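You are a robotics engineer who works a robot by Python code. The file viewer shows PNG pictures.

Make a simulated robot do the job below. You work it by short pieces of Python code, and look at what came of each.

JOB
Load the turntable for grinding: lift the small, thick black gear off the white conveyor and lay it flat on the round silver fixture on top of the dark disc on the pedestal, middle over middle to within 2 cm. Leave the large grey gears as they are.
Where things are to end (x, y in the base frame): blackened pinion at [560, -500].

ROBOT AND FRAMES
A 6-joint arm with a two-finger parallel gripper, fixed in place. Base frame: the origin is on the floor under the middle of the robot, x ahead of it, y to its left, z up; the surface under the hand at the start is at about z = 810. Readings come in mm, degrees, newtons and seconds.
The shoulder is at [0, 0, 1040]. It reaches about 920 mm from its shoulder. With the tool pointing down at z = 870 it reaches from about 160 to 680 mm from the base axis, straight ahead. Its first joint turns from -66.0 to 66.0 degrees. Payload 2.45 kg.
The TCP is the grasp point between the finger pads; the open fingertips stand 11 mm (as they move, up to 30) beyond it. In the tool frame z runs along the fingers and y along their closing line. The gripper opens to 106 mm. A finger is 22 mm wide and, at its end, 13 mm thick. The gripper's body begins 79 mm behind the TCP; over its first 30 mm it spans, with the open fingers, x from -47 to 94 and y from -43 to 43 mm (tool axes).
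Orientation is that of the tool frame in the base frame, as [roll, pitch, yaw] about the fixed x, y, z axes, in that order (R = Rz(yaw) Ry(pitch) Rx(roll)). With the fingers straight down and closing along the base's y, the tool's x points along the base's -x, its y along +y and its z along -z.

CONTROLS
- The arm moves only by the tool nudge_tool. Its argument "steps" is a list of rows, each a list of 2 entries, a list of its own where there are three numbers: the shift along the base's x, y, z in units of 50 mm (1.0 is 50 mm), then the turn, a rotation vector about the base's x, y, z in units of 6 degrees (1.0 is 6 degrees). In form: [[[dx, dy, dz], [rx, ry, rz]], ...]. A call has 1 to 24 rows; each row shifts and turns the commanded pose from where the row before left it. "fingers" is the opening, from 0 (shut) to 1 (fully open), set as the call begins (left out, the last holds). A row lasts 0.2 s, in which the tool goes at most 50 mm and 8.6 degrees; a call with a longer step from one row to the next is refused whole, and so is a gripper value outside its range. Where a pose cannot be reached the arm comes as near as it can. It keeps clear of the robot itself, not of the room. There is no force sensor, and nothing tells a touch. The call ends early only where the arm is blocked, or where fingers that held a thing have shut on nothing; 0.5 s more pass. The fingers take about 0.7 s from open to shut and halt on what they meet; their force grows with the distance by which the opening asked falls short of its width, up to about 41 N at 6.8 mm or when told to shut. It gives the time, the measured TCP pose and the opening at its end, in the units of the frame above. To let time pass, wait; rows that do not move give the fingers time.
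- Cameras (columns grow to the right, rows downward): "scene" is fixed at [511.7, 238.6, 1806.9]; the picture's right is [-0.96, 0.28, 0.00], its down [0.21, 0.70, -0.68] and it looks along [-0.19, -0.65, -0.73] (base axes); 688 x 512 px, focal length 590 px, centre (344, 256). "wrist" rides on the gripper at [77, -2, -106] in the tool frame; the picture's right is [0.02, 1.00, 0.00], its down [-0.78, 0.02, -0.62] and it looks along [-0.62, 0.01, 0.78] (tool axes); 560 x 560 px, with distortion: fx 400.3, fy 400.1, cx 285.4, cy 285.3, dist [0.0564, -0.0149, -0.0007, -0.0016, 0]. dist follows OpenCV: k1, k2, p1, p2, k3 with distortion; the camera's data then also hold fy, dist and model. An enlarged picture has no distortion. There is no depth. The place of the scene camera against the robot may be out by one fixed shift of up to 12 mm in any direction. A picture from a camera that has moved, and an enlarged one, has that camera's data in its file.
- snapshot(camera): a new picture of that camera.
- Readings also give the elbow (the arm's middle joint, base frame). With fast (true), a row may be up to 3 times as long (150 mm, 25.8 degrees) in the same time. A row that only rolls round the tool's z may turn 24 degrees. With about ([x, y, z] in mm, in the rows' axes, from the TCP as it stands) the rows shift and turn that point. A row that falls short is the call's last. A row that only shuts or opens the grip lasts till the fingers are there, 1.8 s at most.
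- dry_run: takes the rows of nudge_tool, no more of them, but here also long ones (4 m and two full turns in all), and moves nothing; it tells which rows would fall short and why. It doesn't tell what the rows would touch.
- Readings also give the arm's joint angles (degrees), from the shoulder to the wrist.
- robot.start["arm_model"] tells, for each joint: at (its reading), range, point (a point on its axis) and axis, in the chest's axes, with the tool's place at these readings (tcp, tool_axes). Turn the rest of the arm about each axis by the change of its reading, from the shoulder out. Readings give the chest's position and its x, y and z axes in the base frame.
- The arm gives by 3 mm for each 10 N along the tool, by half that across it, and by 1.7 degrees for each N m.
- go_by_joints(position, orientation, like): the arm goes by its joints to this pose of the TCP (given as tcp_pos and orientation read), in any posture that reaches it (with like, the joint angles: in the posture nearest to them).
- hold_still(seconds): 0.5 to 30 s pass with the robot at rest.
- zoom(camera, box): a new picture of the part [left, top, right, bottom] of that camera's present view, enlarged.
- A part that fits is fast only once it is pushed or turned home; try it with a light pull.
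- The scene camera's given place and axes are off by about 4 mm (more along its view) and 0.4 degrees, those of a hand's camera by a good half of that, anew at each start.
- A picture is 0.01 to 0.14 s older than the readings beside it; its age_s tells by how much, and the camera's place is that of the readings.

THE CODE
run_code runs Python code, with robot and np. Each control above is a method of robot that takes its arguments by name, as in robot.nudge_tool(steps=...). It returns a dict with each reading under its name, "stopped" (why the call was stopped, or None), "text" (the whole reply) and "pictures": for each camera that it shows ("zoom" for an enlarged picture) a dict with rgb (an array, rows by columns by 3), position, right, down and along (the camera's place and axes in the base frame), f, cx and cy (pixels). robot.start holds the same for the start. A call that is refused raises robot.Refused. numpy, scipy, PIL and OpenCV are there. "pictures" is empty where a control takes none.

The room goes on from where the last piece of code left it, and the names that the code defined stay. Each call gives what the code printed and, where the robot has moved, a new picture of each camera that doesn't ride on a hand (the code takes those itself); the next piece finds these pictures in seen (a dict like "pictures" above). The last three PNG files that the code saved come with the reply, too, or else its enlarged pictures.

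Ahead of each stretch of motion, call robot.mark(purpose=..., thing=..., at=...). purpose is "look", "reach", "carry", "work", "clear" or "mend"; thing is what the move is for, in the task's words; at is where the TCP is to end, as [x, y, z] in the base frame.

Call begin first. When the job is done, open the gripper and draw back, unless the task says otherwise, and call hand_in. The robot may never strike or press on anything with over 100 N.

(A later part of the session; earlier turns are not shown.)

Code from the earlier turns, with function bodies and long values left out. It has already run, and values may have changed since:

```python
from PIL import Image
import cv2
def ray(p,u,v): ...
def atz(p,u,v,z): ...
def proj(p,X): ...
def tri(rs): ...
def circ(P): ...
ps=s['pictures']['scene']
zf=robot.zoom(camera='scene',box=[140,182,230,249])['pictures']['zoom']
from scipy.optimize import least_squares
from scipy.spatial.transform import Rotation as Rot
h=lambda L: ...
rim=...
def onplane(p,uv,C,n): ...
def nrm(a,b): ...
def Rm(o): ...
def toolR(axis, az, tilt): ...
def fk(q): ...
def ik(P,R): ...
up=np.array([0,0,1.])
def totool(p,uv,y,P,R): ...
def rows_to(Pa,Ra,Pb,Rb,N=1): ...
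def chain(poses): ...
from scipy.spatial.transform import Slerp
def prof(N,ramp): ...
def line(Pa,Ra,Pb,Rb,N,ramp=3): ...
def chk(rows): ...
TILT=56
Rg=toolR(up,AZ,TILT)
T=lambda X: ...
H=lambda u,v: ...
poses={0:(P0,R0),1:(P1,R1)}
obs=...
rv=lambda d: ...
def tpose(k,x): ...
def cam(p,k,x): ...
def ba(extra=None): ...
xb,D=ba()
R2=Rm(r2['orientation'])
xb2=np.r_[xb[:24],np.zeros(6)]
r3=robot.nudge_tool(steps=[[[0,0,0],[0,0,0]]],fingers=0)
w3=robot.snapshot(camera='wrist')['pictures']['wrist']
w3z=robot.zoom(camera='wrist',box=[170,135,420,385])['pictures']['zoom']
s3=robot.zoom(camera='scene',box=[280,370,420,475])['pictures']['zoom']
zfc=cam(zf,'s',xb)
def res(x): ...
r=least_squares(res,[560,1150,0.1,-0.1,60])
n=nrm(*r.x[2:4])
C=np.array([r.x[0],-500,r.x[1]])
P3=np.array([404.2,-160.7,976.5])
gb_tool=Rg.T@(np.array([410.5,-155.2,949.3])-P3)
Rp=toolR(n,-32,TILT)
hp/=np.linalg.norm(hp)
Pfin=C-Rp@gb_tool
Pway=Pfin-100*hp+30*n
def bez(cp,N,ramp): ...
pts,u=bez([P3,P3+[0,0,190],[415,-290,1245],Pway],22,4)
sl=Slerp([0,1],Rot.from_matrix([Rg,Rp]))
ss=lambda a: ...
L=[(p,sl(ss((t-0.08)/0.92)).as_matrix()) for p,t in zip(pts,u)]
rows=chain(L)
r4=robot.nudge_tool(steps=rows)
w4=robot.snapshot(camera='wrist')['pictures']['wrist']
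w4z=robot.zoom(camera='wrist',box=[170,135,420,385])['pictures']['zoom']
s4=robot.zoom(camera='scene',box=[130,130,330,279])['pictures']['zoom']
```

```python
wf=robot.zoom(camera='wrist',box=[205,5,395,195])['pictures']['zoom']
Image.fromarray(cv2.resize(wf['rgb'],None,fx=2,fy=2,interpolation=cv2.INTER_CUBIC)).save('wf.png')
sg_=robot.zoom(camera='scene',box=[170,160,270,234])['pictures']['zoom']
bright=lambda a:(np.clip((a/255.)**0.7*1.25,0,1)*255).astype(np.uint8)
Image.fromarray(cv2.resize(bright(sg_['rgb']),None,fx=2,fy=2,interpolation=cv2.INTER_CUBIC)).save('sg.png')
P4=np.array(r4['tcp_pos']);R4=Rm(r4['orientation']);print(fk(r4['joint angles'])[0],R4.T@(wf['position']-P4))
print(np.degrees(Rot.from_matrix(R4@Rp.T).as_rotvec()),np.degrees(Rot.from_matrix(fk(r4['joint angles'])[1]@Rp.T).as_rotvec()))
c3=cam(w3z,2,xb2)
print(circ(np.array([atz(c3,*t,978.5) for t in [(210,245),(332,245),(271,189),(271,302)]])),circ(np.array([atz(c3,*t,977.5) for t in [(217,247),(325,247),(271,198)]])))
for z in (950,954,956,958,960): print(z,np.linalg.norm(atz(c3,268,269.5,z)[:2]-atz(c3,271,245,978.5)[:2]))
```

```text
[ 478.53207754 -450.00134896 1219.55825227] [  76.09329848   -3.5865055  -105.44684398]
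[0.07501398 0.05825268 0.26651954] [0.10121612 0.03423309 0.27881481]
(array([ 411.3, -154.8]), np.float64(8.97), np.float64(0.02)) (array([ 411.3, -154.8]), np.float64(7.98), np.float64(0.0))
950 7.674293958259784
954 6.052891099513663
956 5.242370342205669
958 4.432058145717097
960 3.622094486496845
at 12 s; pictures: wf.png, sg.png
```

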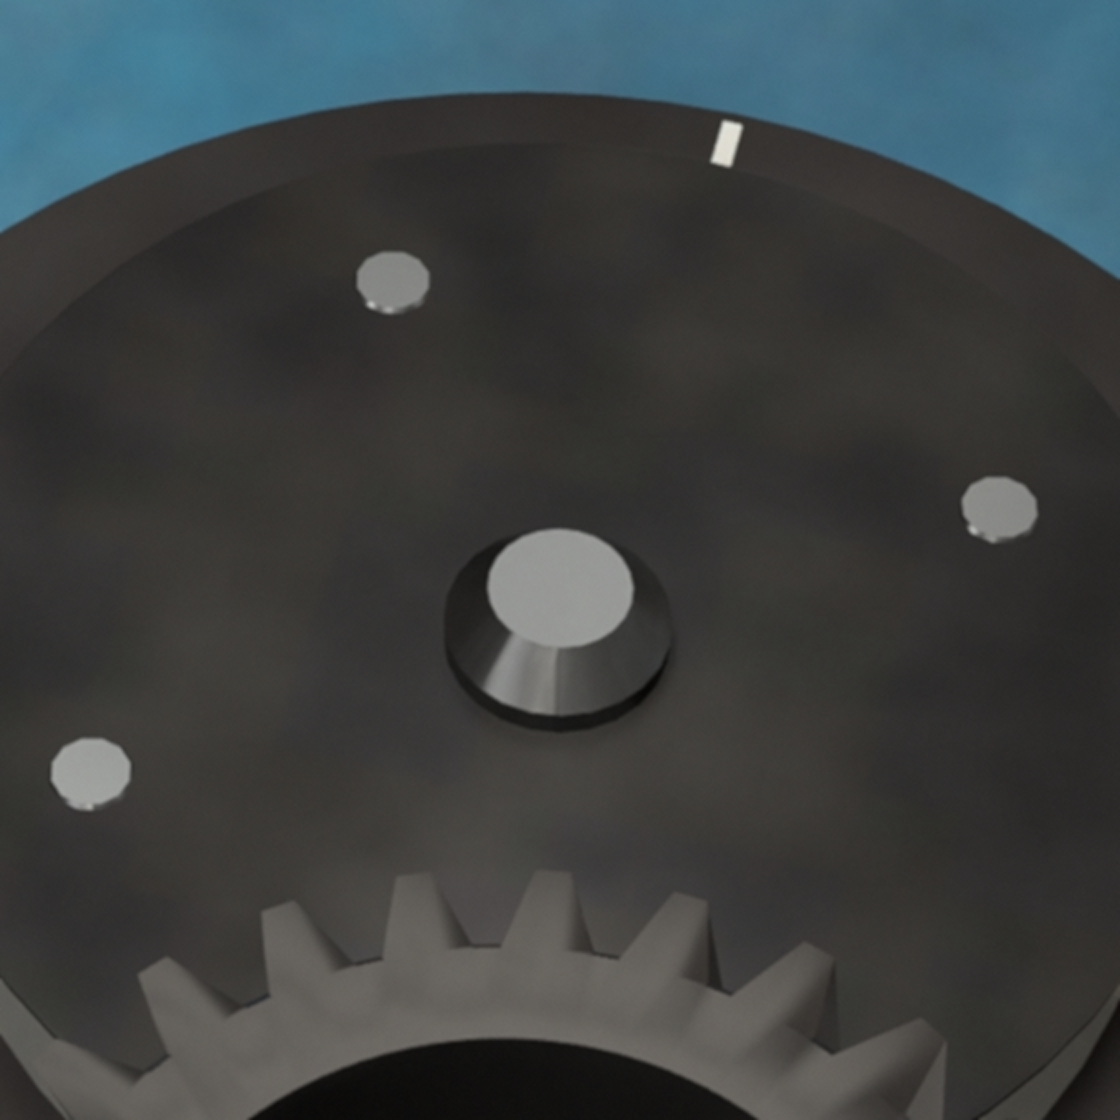

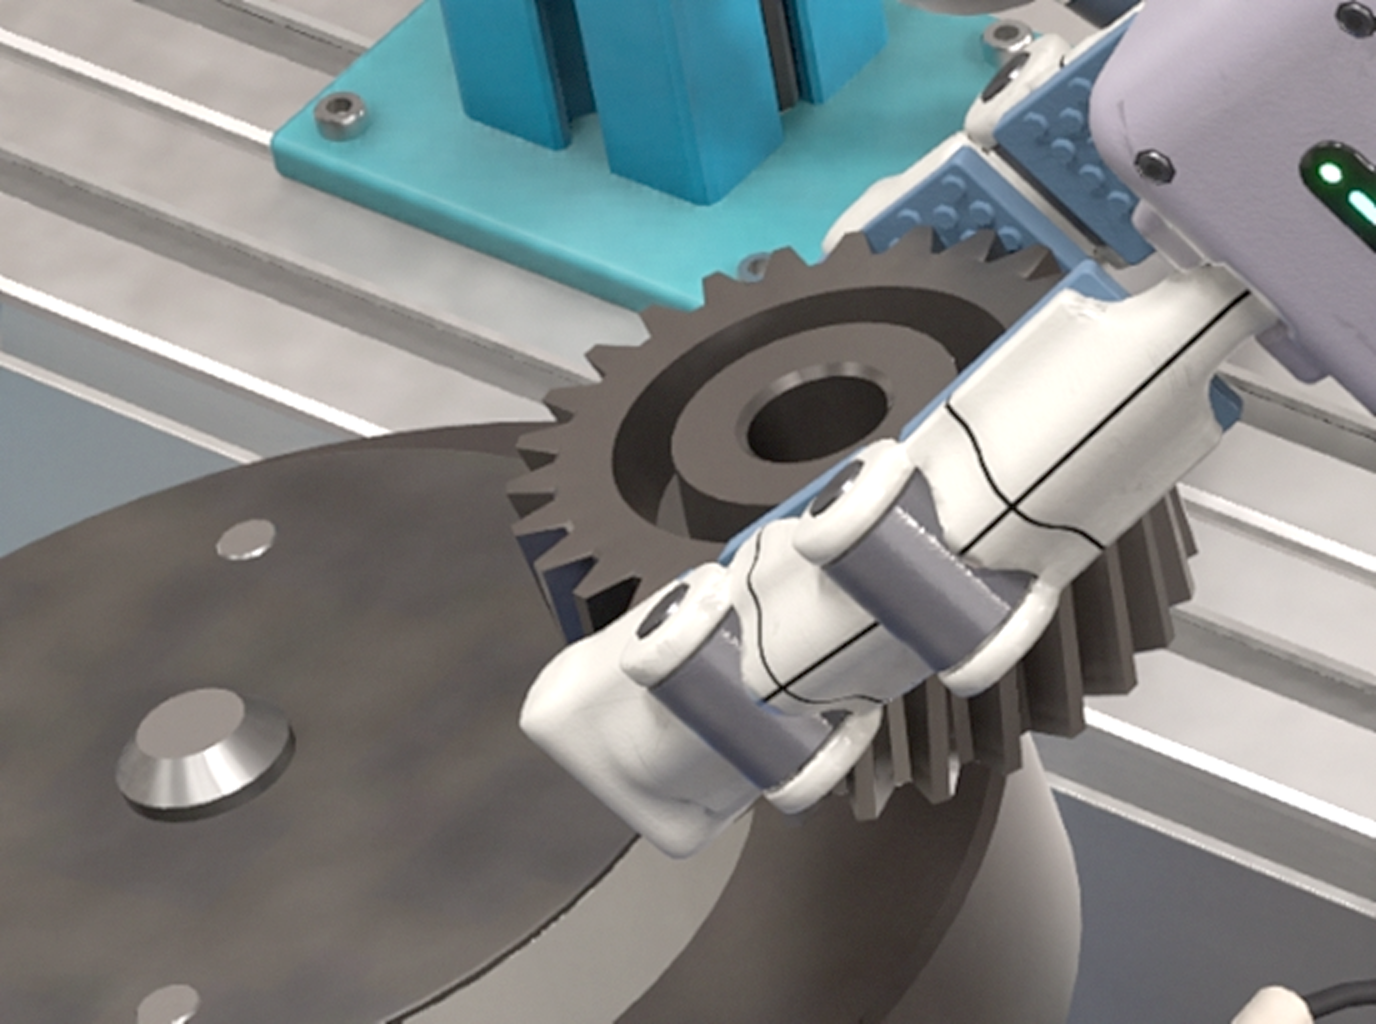

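```python
poses[3]=(P4,R4)
obs['pin']=[(wf,3,H(560.5,588),0.7),(zf,'s',H(670,464.5),1),(sg_,'s',H(190,723),1)]
obs['sA']=[(wf,3,H(1000,507),0.7),(zf,'s',H(733,258),1)]
obs['sB']=[(wf,3,H(393.5,279),0.7),(zf,'s',H(281,591),1)]
obs['sC']=[(wf,3,H(91,771),0.7),(zf,'s',H(645,778),1)]
obs['held']=[(w4z,3,(271,245),1.5),(sg_,'s',H(815,412),1.5)]
obs['hub3']=[(w3z,2,(271,245),1.5),(s3,'s',(266,290),1)]
def extra(D,x):
    a=[np.linalg.norm(D['sA']-D['sB']),np.linalg.norm(D['sC']-D['sB']),np.linalg.norm(D['sA']-D['sC'])/2**.5]
    return np.array([a[0]-a[1],a[0]-a[2]])/0.2
xb,D=ba(extra)
nn=np.cross(D['sC']-D['sB'],D['sA']-D['sB']);nn/=np.linalg.norm(nn);nn*=np.sign(nn[2]);print(nn,n)
Cm=(D['sA']+D['sC'])/2;print('screw mid',Cm,'pin above screws',(D['pin']-Cm)@n)
ax_tool=R2.T@up;print('gear axis',R4@ax_tool)
lp=np.cross(n,hp);B=np.c_[hp,lp,n]
print('pin - held top',B.T@(D['pin']-D['held']))
cw=cam(wf,3,xb)
for name,pts in (('top',[(487,588),(634,590),(560,528),(560,648)]),('shoulder',[(444,625),(672,625),(558,715),(484,690),(630,692)]),('base',[(558,731),(484,705),(630,707)])):
    def rr(x):
        c=D['pin']+x[0]*n
        return [np.linalg.norm(onplane(cw,t,c,n)-c)-(x[1] if name!='base' else 10.4) for t in h(pts)]
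    q=least_squares(rr,[-3,7]);print(name,q.x,q.fun.round(2))
zfc=cam(zf,'s',xb)
def rr(x):
    c=D['pin']+x[0]*n
    return [np.linalg.norm(onplane(zfc,t,c,n)-c)-x[1] for t in rim]
print(least_squares(rr,[-6,60]).x)
```

```text
cost 24.561930427838558 dof 67
[[ 1.15 -0.6  -7.3   0.04  0.09  0.04]
 [ 0.85 -1.49 -0.23  0.22  0.11  0.06]
 [-0.06  0.02  0.05  0.01 -0.   -0.01]
 [ 0.12 -0.06 -0.   -0.02 -0.05 -0.01]
 [-0.08  0.05 -0.01 -0.   -0.    0.  ]
 [ 0.01 -0.    0.   -0.01 -0.01  0.01]]
hub [ 410.1 -154.4  979. ] [0.8 0.7 1.2]
Fi [ 399.2 -206.8  948.9] [0.8 0.7 1.2]
Fo [ 356.  -159.5  949. ] [0.8 0.7 1.2]
Ei [ 380.9 -223.9  948.9] [0.8 0.7 1.2]
Eo [ 337.  -177.3  949. ] [0.8 0.7 1.2]
Di [ 362.8 -241.   949. ] [0.8 0.7 1.2]
Do [ 318.2 -195.4  949. ] [0.8 0.7 1.2]
green [361.4 157.4 777.3] [1.4 2.8 4.2]
black [302.7 101.  775.1] [1.2 2.3 3.9]
disp [291.4  31.  771.2] [1.2 1.9 4.1]
b1 [ 546.1 -376.9  824.5] [1.4 1.8 3.1]
b2 [ 443.2 -481.   823.2] [1.4 2.5 3.7]
br1 [ 293.8 -155.9  960. ] [0.8 0.8 1.7]
br2 [ 326.3 -187.2  932.9] [0.9 0.8 1.7]
pin [ 562.3 -504.2 1147.3] [1.1 0.9 1.9]
sA [ 552.9 -547.5 1137. ] [1.1 1.2 2. ]
sB [ 605.2 -511.1 1134. ] [1.2 1.  1.9]
sC [ 569.9 -459.4 1145.7] [1.1 0.8 1.8]
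held [ 486.6 -453.8 1218.8] [0.9 0.7 1.8]
hub3 [ 410.9 -155.   979.1] [0.8 0.7 1.2]
[ 12.5  56.6 -11.   11.1  44.5  19.3  10.7  45.8  -6.6]
[ 0.14370064 -0.12408766  0.98181077] [ 0.14208515 -0.11941591  0.98262488]
screw mid [ 561.43732865 -503.42415629 1141.33437017] pin above screws 6.087244036815559
gear axis [ 0.14707764 -0.12100122  0.98169592]
pin - held top [102.57001024  -4.53124376 -53.4973886 ]
top [0.09074228 6.62042502] [ 0.03 -0.   -0.01 -0.02]
shoulder [-3.8784415  10.45647161] [ 0.09 -0.02  0.12  0.03 -0.21]
base [-6.07383298  7.        ] [ 0.15 -0.05 -0.16]
[-6.77354963 60.98283428]
at 12 s; pictures: none, as the robot has not moved
```

```python
n=(n+nn)/2;n/=np.linalg.norm(n)
dtot=D['pin']-6.6*n-(D['held']-30*n)
d1=dtot+9.5*n
pts,u=bez([P4,P4+0.6*(dtot+30*n),P4+dtot+30*n,P4+d1],9,3)
rows=chain([(p,Rp) for p in pts]);print(chk(rows),[(B.T@(p-P4-dtot)).round(1) for p in pts])
dr=robot.dry_run(steps=rows)['text'];print(dr)
if dr.startswith('every'):
    robot.mark(purpose='carry',thing='small, thick black gear',at=(P4+dtot).round(1).tolist())
    r5=robot.nudge_tool(steps=rows);print(r5['text'],r5['stopped'],P4+d1,fk(r5['joint angles'])[0]-fk(r4['joint angles'])[0]-d1)
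    w5=robot.snapshot(camera='wrist')['pictures']['wrist']
    w5z=robot.zoom(camera='wrist',box=[170,135,420,385])['pictures']['zoom']
    Image.fromarray(cv2.resize(bright(w5z['rgb']),None,fx=2,fy=2,interpolation=cv2.INTER_CUBIC)).save('w5.png')
    s5=robot.zoom(camera='scene',box=[135,170,235,244])['pictures']['zoom']
    Image.fromarray(cv2.resize(bright(s5['rgb']),None,fx=2,fy=2,interpolation=cv2.INTER_CUBIC)).save('s5.png')
```

```text
(np.float64(17.367737682389695), np.float64(0.0)) [array([-102.6,    4.6,   30.1]), array([-98.6,   4.4,  30.1]), array([-88.7,   3.9,  30.1]), array([-73.1,   3.2,  30. ]), array([-55.8,   2.5,  29.6]), array([-38.5,   1.7,  28.6]), array([-21.3,   0.9,  26.3]), array([-6.7,  0.3, 20.9]), array([-0.6,  0. , 13.5]), array([ 0. , -0. ,  9.5])]
every row is in reach
t: 14.3
tcp_pos: [560.1, -505.8, 1179.8]
orientation: [-177.7, -45.7, -33.9]
finger_gap: 69.6
joint angles: [45.3, 44.3, 0.0, 75.0, 14.6, 46.1, 161.7]
elbow: [156.3, -153.7, 1262.2]
joints allow a turn about the tool's z of: [10.0, -330.0]
chest position: [0.4, 0.2, 1041.1]
chest axes: [[1.0, 0.0, -0.0001], [0.0, 1.0, 0.0001], [0.0001, -0.0001, 1.0]] None [ 558.76642862 -505.76420759 1180.08415049] [-0.30527309 -1.75198131 -0.09255045]
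at 14 s; pictures: scene, w5.png, s5.png
```

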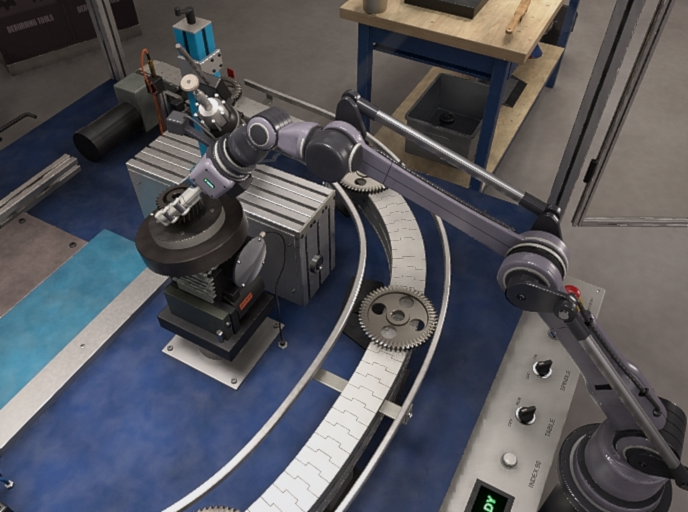

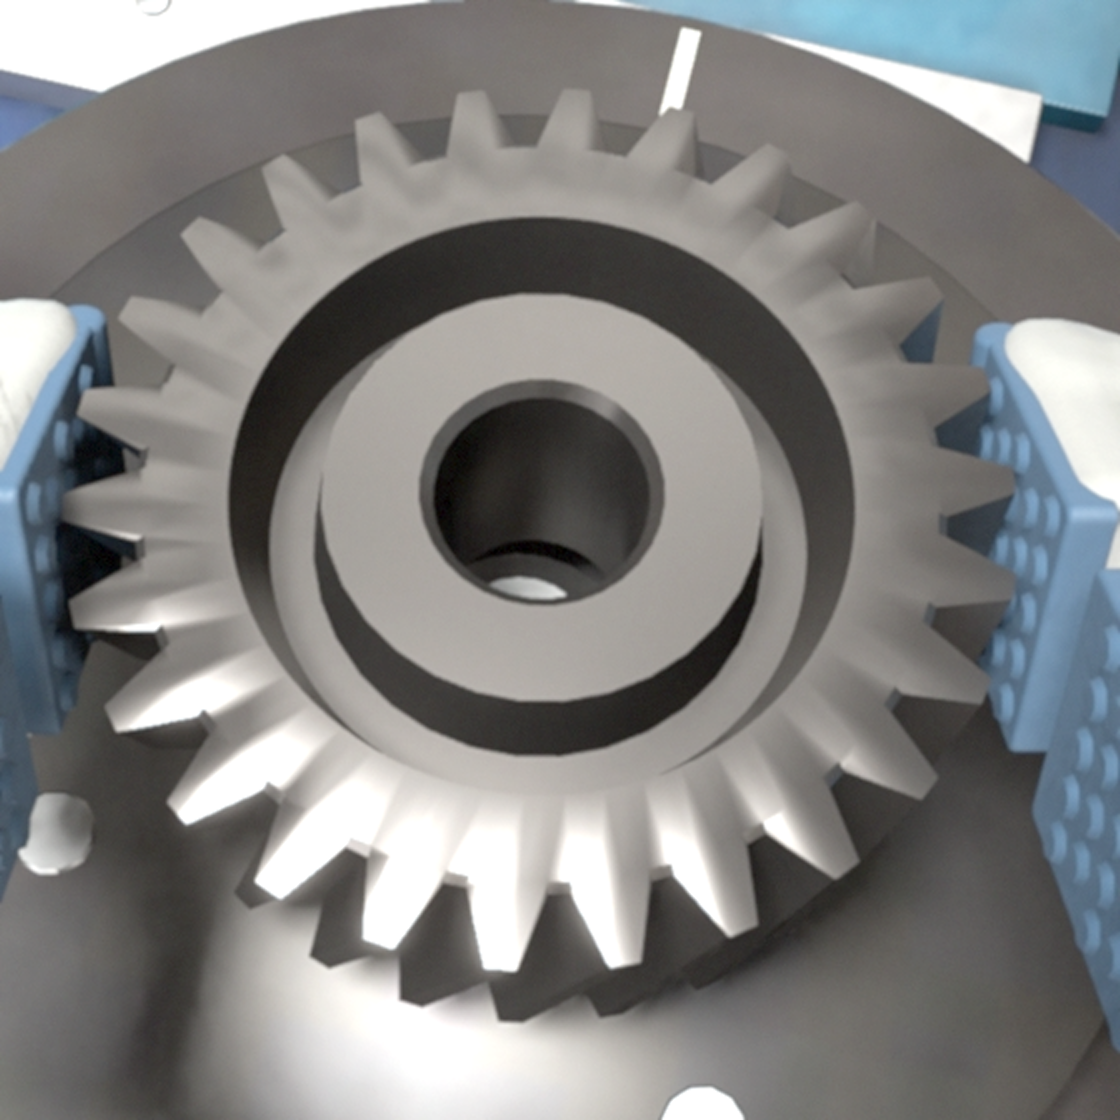

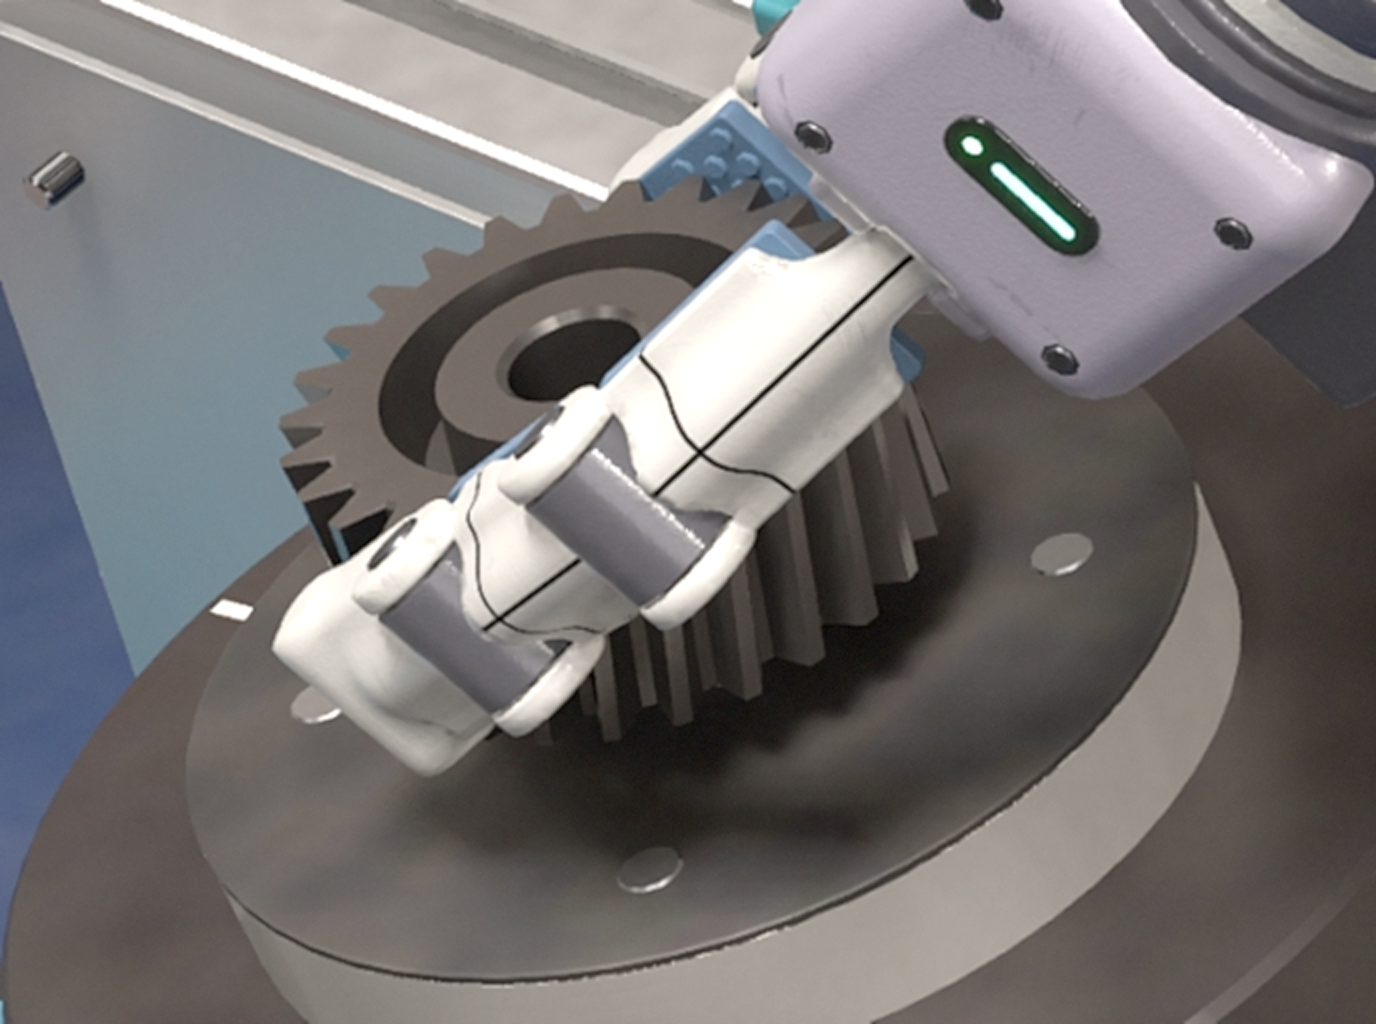

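```python
P5=np.array(r5['tcp_pos']);R5=Rm(r5['orientation']);poses[4]=(P5,R5)
obs['held5']=[(w5z,4,H(542,491),1.5),(s5,'s',H(574,353),2)]
obs['sC'].append((w5z,4,H(52,830),3))
obs['sD']=[(zf,'s',H(1103,427),1),(w5z,4,H(703,1131),3)]
obs['mark']=[(w5z,4,H(691,29),1),(wf,3,H(733,122),1),(zf,'s',H(163,486),1.5)]
xb,D=ba(extra)
print('pin - held5',B.T@(D['pin']-D['held5']))
c5=cam(w5z,4,xb)
pe=np.array([onplane(c5,t,D['pin'],n) for t in h([(490,586),(523,576),(550,582),(567,594)])]);print((pe-D['held5'])@B,np.linalg.norm(pe-D['pin'],axis=1))
print('axis',R5@ax_tool,n)
```

```text
cost 29.741564688913506 dof 74
[[ 1.23 -0.33 -5.95  0.05  0.08  0.01]
 [ 0.85 -1.54 -0.49  0.2   0.14  0.06]
 [-0.08  0.01  0.1  -0.01 -0.02 -0.03]
 [ 0.09 -0.07  0.   -0.03 -0.04 -0.01]
 [-0.07  0.04 -0.01 -0.   -0.    0.  ]
 [-0.07 -0.51  0.09 -0.12 -0.01 -0.09]
 [ 0.13  0.53 -0.15  0.06 -0.01  0.03]]
hub [ 410.  -154.5  978.9] [0.7 0.6 1.1]
Fi [ 399.2 -206.8  948.9] [0.8 0.6 1.2]
Fo [ 355.9 -159.6  948.9] [0.7 0.7 1.2]
Ei [ 380.7 -224.   948.8] [0.7 0.6 1.2]
Eo [ 336.9 -177.3  949. ] [0.7 0.7 1.2]
Di [ 362.6 -241.1  948.9] [0.7 0.7 1.2]
Do [ 318.1 -195.5  948.9] [0.8 0.7 1.2]
green [361.4 157.6 777.3] [1.4 2.8 4.1]
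black [302.7 101.1 775. ] [1.2 2.2 3.8]
disp [291.3  31.1 771. ] [1.2 1.9 4.1]
b1 [ 546.1 -377.3  824.1] [1.3 1.7 3. ]
b2 [ 443.1 -481.3  822.9] [1.3 2.4 3.7]
br1 [ 293.7 -155.9  960. ] [0.8 0.7 1.6]
br2 [ 326.2 -187.2  932.9] [0.8 0.8 1.7]
pin [ 562.3 -505.2 1147.3] [0.9 0.7 1.6]
sA [ 552.9 -548.6 1136.9] [0.9 0.9 1.7]
sB [ 605.3 -512.2 1133.9] [1.  0.7 1.7]
sC [ 570.  -460.3 1145.6] [0.9 0.6 1.6]
held [ 486.4 -454.2 1219.2] [0.8 0.6 1.6]
hub3 [ 410.8 -155.1  979.1] [0.8 0.7 1.2]
held5 [ 566.6 -510.7 1180. ] [0.9 0.7 1.7]
sD [ 517.5 -496.8 1148.4] [0.8 0.8 1.6]
mark [ 620.2 -563.6 1106.7] [1.1 1.  1.9]
[ 12.5  56.7 -11.1  11.1  44.6  19.2  10.7  45.8  -6.8]
pin - held5 [ -0.40667479   1.53221511 -33.46124936]
[[  5.28802873   4.01106838 -33.46852106]
 [  6.32208233   0.99418866 -33.47526079]
 [  5.77318352  -1.49227091 -33.47807304]
 [  4.62182493  -3.05808764 -33.478267  ]] [6.21083044 6.75024749 6.88029414 6.80859592]
axis [ 0.13959067 -0.11952954  0.98296853] [ 0.14289335 -0.12175216  0.9822209 ]
at 14 s; pictures: none, as the robot has not moved
```

```python
lat=-0.3*hp+1.3*lp
pts=[P5+lat*a-n*b for a,b in [(0,0),(0.6,2),(1,4.7),(1,7.2),(1,9.0),(1,10.2)]]
rows=chain([(p,Rp) for p in pts])
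robot.mark(purpose='carry',thing='small, thick black gear',at=pts[-1].round(1).tolist())
r6=robot.nudge_tool(steps=rows);print(r6['text'],r6['stopped'],pts[-1],B.T@(fk(r6['joint angles'])[0]-fk(r5['joint angles'])[0]))
w6z=robot.zoom(camera='wrist',box=[170,135,420,385])['pictures']['zoom']
Image.fromarray(cv2.resize(bright(w6z['rgb']),None,fx=2,fy=2,interpolation=cv2.INTER_CUBIC)).save('w6.png')
s6=robot.zoom(camera='scene',box=[135,170,235,244])['pictures']['zoom']
Image.fromarray(cv2.resize(bright(s6['rgb']),None,fx=2,fy=2,interpolation=cv2.INTER_CUBIC)).save('s6.png')
```

```text
t: 15.5
tcp_pos: [558.2, -503.0, 1173.9]
orientation: [-177.7, -46.2, -33.9]
finger_gap: 69.6
joint angles: [45.2, 42.7, 0.0, 77.6, 14.6, 45.6, 161.8]
elbow: [148.4, -148.3, 1268.6]
joints allow a turn about the tool's z of: [10.0, -330.0]
chest position: [0.3, 0.3, 1041.1]
chest axes: [[1.0, 0.0, 0.0], [0.0, 1.0, 0.0], [0.0, 0.0, 1.0]] None [ 559.08028895 -503.3010179  1169.87081522] [-0.58900519  1.22906567 -5.60764407]
at 16 s; pictures: scene, w6.png, s6.png
```

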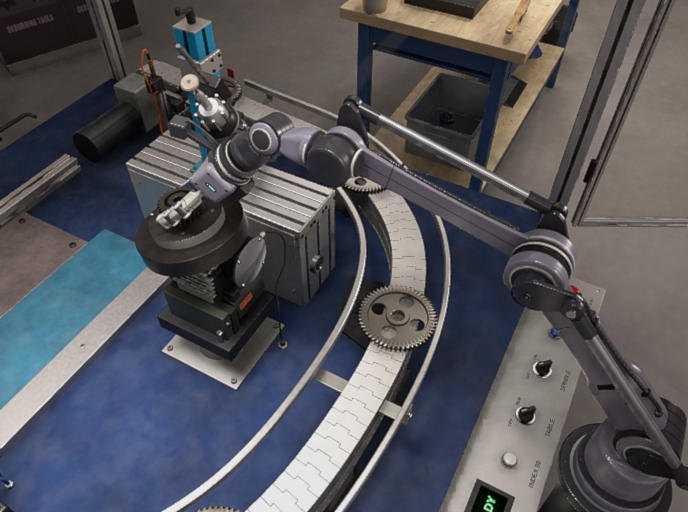

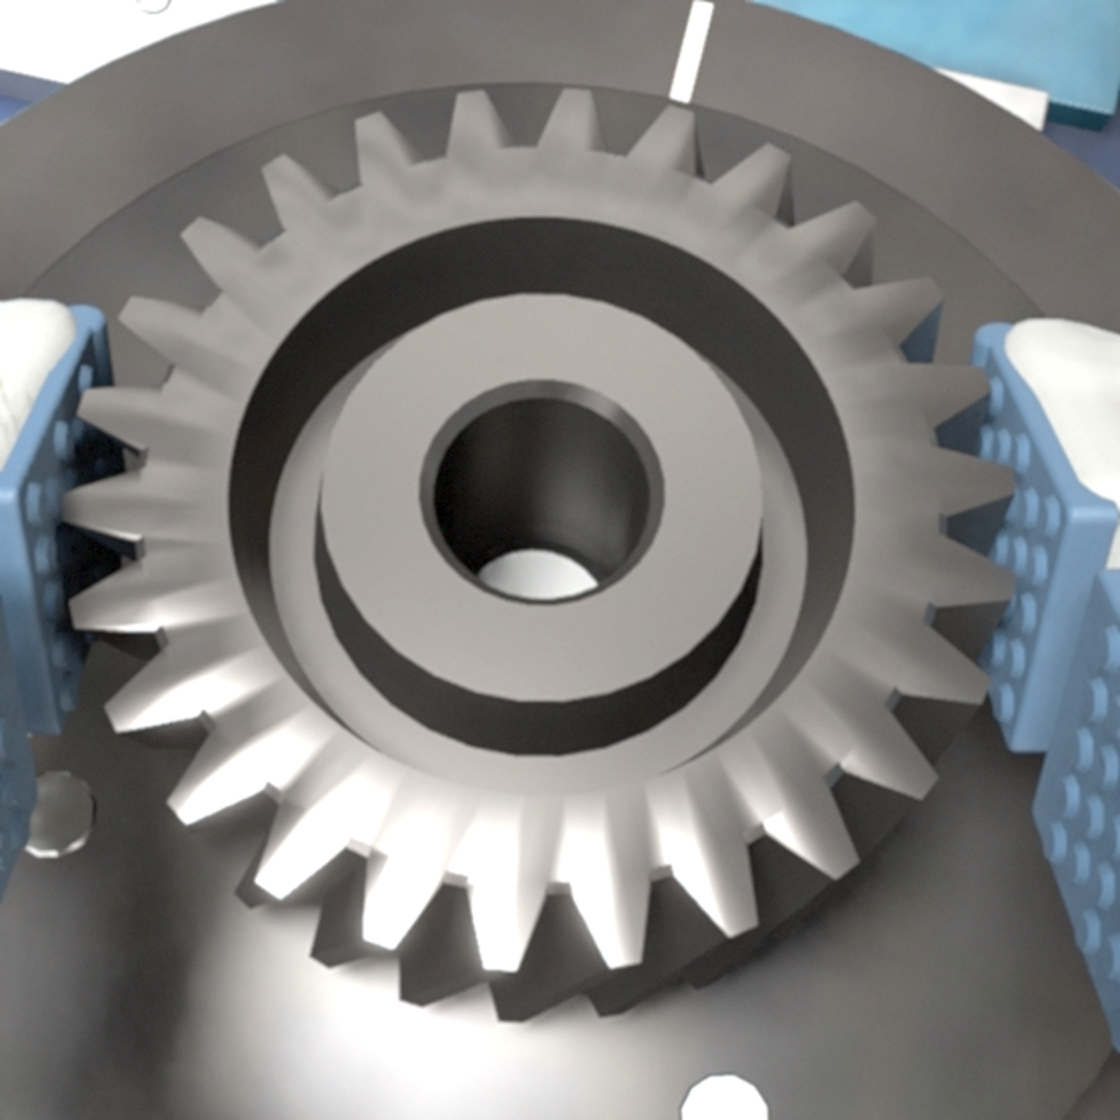

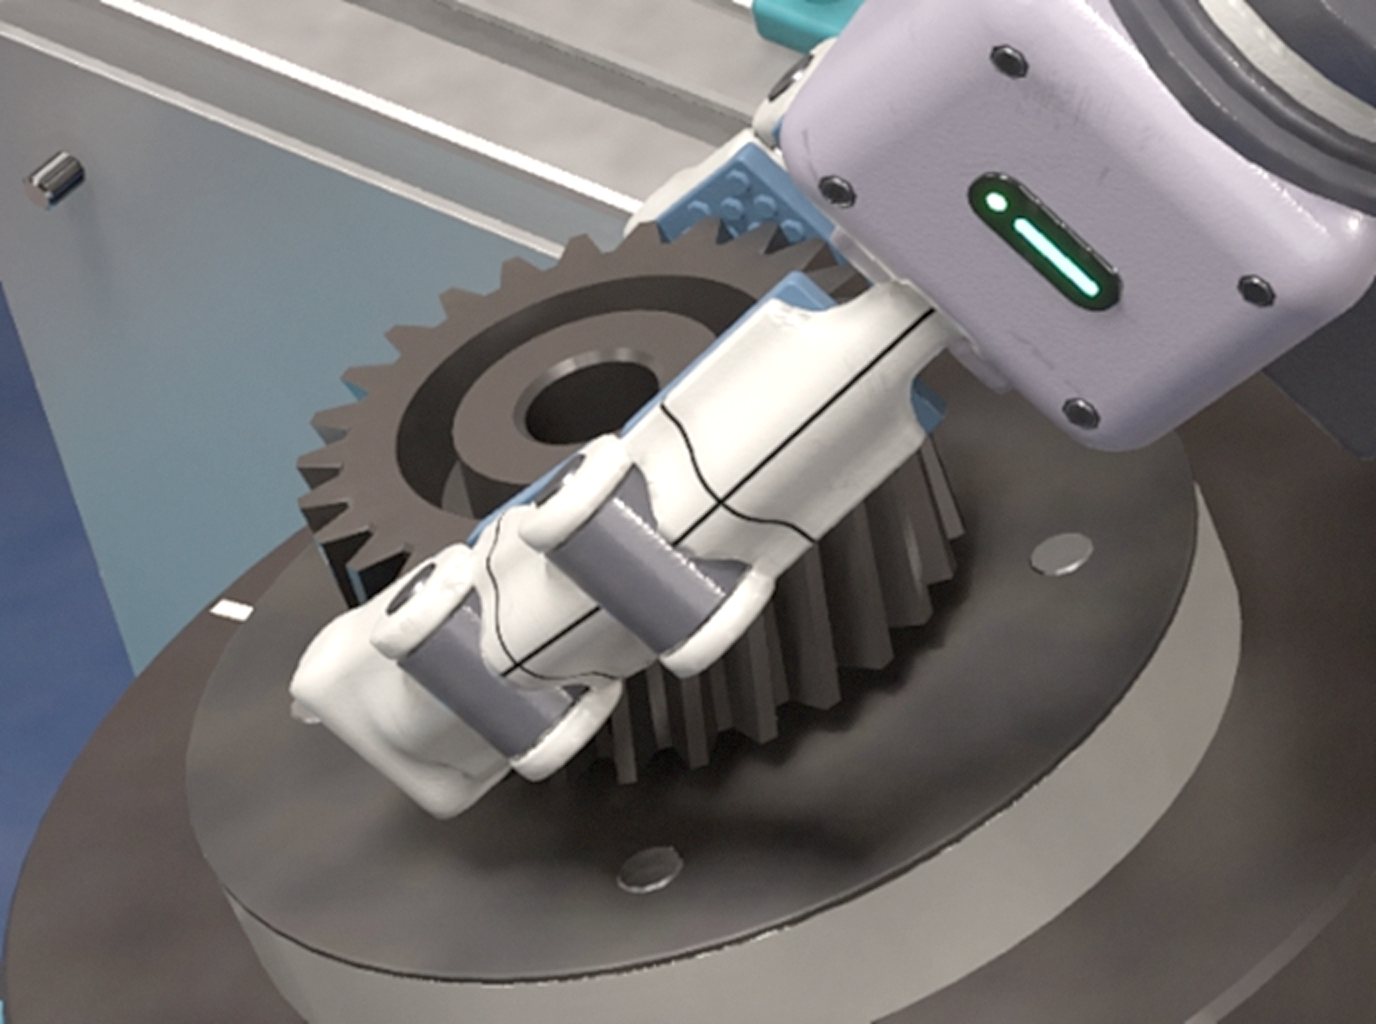

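```python
P6=np.array(r6['tcp_pos']);R6=Rm(r6['orientation']);poses[5]=(P6,R6)
obs['held6']=[(w6z,5,H(542,491),1.5),(s6,'s',H(591,396),2)]
obs['sC'].append((w6z,5,H(53,810),3))
obs['sD'].append((w6z,5,H(725,1116),3))
obs['mark'].append((w6z,5,H(704,2),1.5))
import io,contextlib
with contextlib.redirect_stdout(io.StringIO()) as f: xb,D=ba(extra)
print(f.getvalue().split('\n')[0])
print('pin - held5',B.T@(D['pin']-D['held5']),'pin - held6',B.T@(D['pin']-D['held6']))
c6=cam(w6z,5,xb)
for dz in (-2,-1,0,1):
    pe=np.array([onplane(c6,t,D['pin']+dz*n,n) for t in h([(479,578),(500,558),(535,549),(570,557),(598,583)])]);print(dz,circ((pe-D['held6'])@B))
print('axis',R6@ax_tool,n,np.degrees(np.arccos((R6@ax_tool)@n)))
s6b=robot.zoom(camera='scene',box=[165,198,215,235])['pictures']['zoom']
im=cv2.resize((np.clip((s6b['rgb']/255.)**0.55*1.6,0,1)*255).astype(np.uint8),None,fx=2,fy=2,interpolation=cv2.INTER_CUBIC)
cs=cam(s6b,'s',xb);th=np.linspace(0,2*np.pi,90)[:,None]
for dz,col in((0,(255,0,0)),(4.3,(0,255,0))):
    for p in proj(cs,D['pin']+(dz-6.6)*n+34.6*(np.cos(th)*hp+np.sin(th)*lp)): cv2.circle(im,(int(p[0]*2+.5),int(p[1]*2+.5)),2,col,-1)
Image.fromarray(im).save('s6b.png')
```

```text
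cost 32.464675706772056 dof 81
pin - held5 [ -0.36275944   1.5253175  -33.46438786] pin - held6 [  0.66697494  -0.13297898 -28.54599177]
-2 (array([ 1.9, -0.3]), np.float64(6.21), np.float64(0.02))
-1 (array([ 1.6, -0.3]), np.float64(6.17), np.float64(0.02))
0 (array([ 1.2, -0.3]), np.float64(6.13), np.float64(0.02))
1 (array([ 0.8, -0.3]), np.float64(6.08), np.float64(0.02))
axis [ 0.13246513 -0.11474137  0.98452395] [ 0.14289335 -0.12175216  0.9822209 ] 0.7319636054803843
at 16 s; pictures: s6b.png
```

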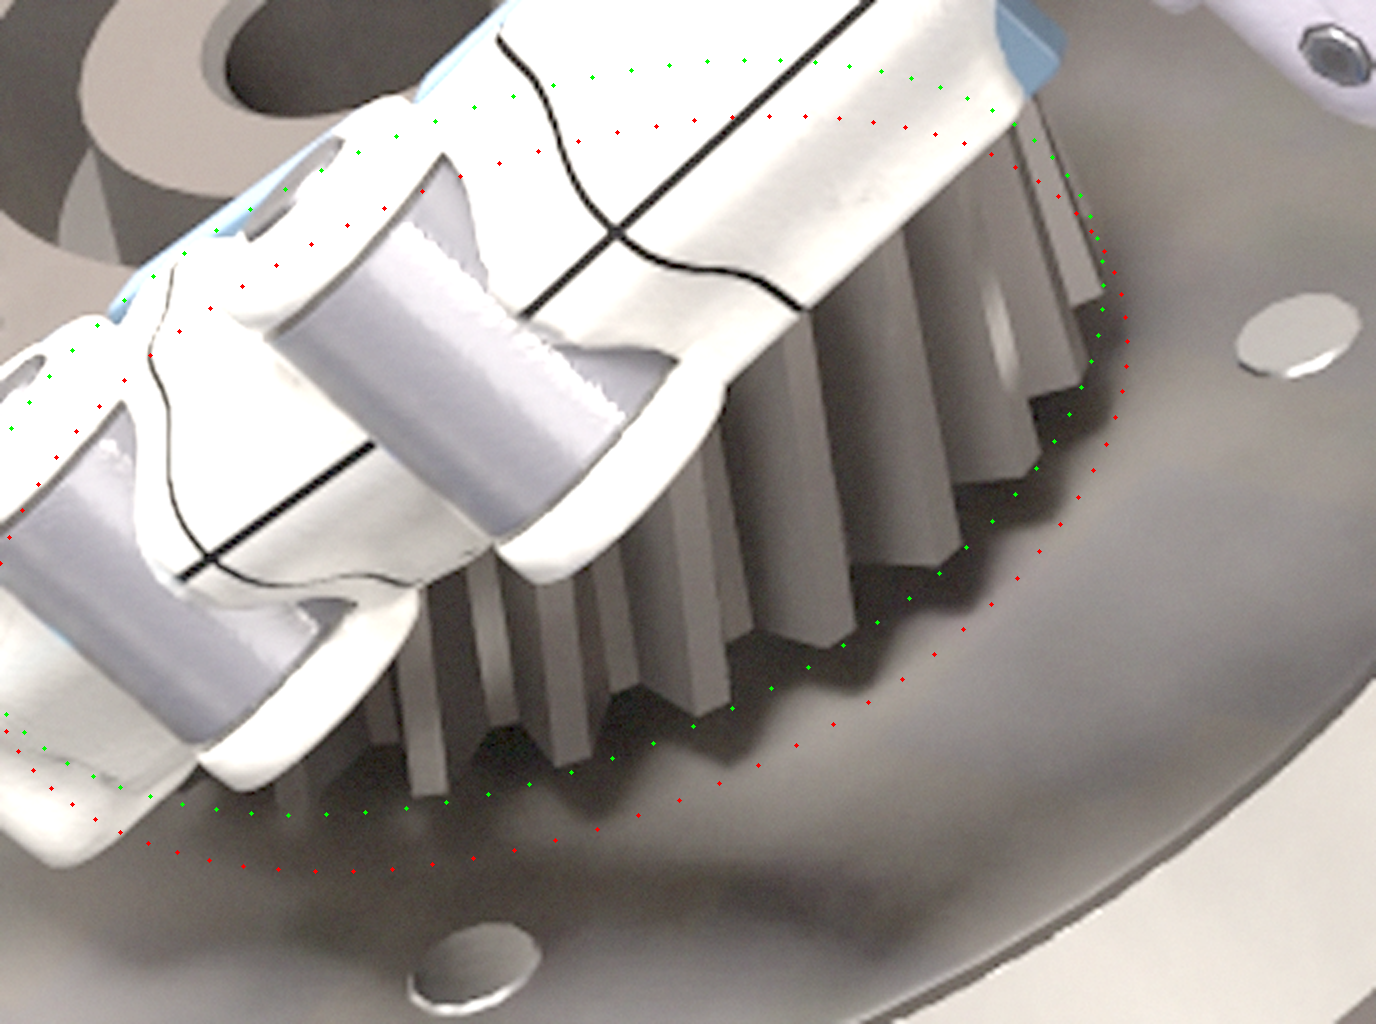

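```python
robot.mark(purpose='clear',thing='small, thick black gear',at=P6.round(1).tolist())
r7=robot.nudge_tool(steps=rows_to(P6,Rp,P6+3.7*n,Rp,2));print(r7['text'])
r8=robot.nudge_tool(steps=[[[0,0,0],[0,0,0]]],fingers=1.0);print(r8['text'])
w8z=robot.zoom(camera='wrist',box=[170,135,420,385])['pictures']['zoom']
Image.fromarray(cv2.resize(bright(w8z['rgb']),None,fx=2,fy=2,interpolation=cv2.INTER_CUBIC)).save('w8.png')
s8=robot.zoom(camera='scene',box=[135,170,235,244])['pictures']['zoom']
Image.fromarray(cv2.resize(bright(s8['rgb']),None,fx=2,fy=2,interpolation=cv2.INTER_CUBIC)).save('s8.png')
```

```text
t: 16.3
tcp_pos: [558.5, -503.1, 1173.9]
orientation: [-177.8, -45.8, -33.9]
finger_gap: 69.6
joint angles: [45.1, 43.3, 0.0, 76.9, 14.3, 46.0, 162.0]
elbow: [151.9, -154.4, 1266.2]
joints allow a turn about the tool's z of: [10.0, -330.0]
chest position: [0.4, 0.2, 1041.1]
chest axes: [[1.0, 0.0, -0.0001], [0.0, 1.0, 0.0001], [0.0001, -0.0001, 1.0]]
t: 17.0
tcp_pos: [557.3, -503.0, 1174.3]
orientation: [-177.8, -45.7, -33.3]
finger_gap: 105.5
joint angles: [45.2, 43.4, 0.0, 76.9, 14.9, 46.2, 161.2]
elbow: [151.9, -154.4, 1266.2]
joints allow a turn about the tool's z of: [10.0, -330.0]
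chest position: [0.3, 0.3, 1041.1]
chest axes: [[1.0, 0.0, 0.0], [0.0, 1.0, 0.0], [0.0, 0.0, 1.0]]
at 17 s; pictures: scene, w8.png, s8.png
```

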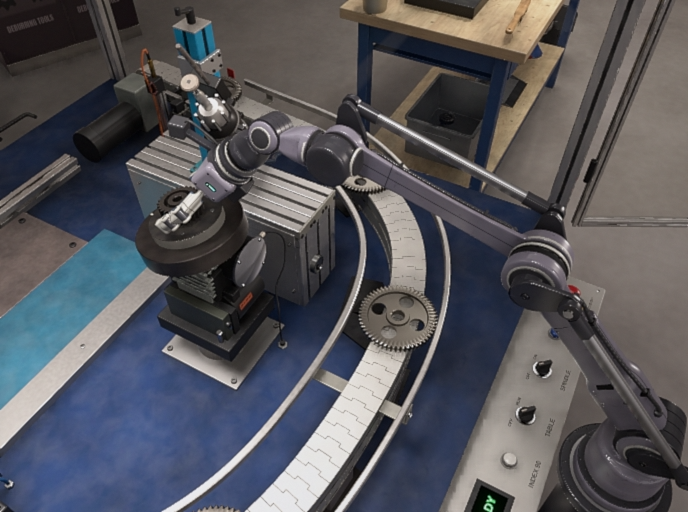

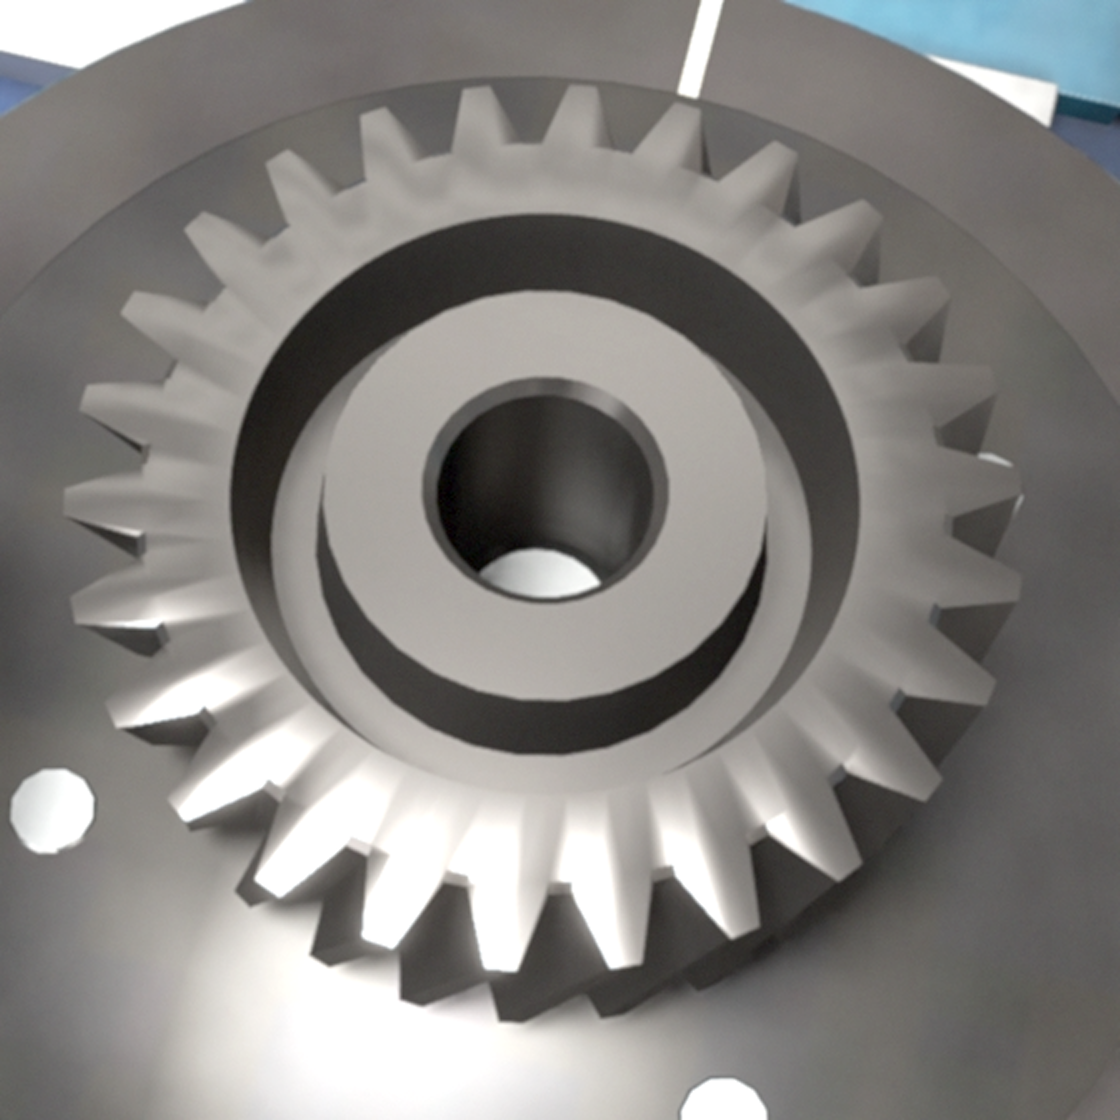

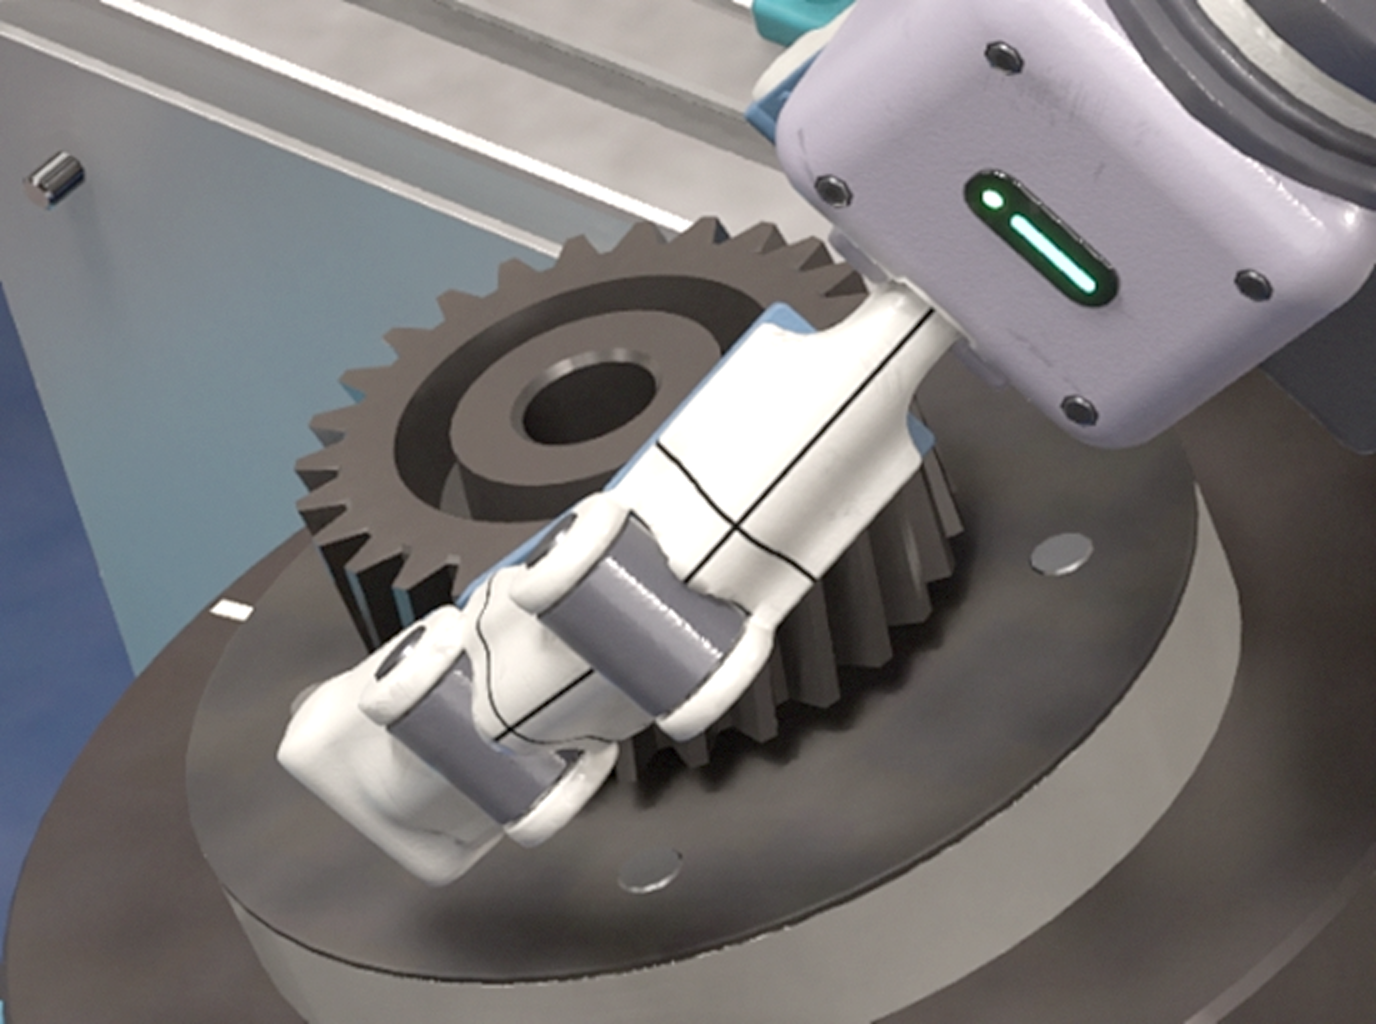

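```python
P8=np.array(r8['tcp_pos']);Pout=P8-140*hp+65*n
rows=chain(line(P8,Rp,Pout,Rp,8,3));dr=robot.dry_run(steps=rows)['text'];print(dr,chk(rows))
if dr.startswith('every'):
    robot.mark(purpose='clear',thing='small, thick black gear',at=Pout.round(1).tolist())
    r9=robot.nudge_tool(steps=rows);print(r9['text'])
    w9=robot.snapshot(camera='wrist')['pictures']['wrist'];Image.fromarray(w9['rgb']).save('w9.png')
    s9=robot.zoom(camera='scene',box=[135,170,235,244])['pictures']['zoom']
    im=cv2.resize(bright(s9['rgb']),None,fx=2,fy=2,interpolation=cv2.INTER_CUBIC)
    for p in proj(cam(s9,'s',xb),D['pin']+28.4*n+34.6*(np.cos(th)*hp+np.sin(th)*lp)): cv2.circle(im,(int(p[0]*2+.5),int(p[1]*2+.5)),2,(0,255,0),-1)
    Image.fromarray(im).save('s9.png')
    sn=robot.snapshot(camera='scene')['pictures']['scene']
    Image.fromarray(np.hstack([ps['rgb'],sn['rgb']])).save('cmp.png')
```

```text
every row is in reach (np.float64(28.562602191593196), np.float64(0.0))
t: 19.1
tcp_pos: [448.7, -440.0, 1263.4]
orientation: [-177.8, -45.7, -33.2]
finger_gap: 105.5
joint angles: [49.2, 18.4, 0.0, 72.6, 18.4, 47.3, 156.0]
elbow: [63.4, -76.1, 1336.7]
joints allow a turn about the tool's z of: [10.0, -330.0]
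chest position: [0.3, 0.3, 1041.1]
chest axes: [[1.0, 0.0, 0.0], [0.0, 1.0, 0.0], [0.0, 0.0, 1.0]]
at 19 s; pictures: scene, w9.png, s9.png, cmp.png
```

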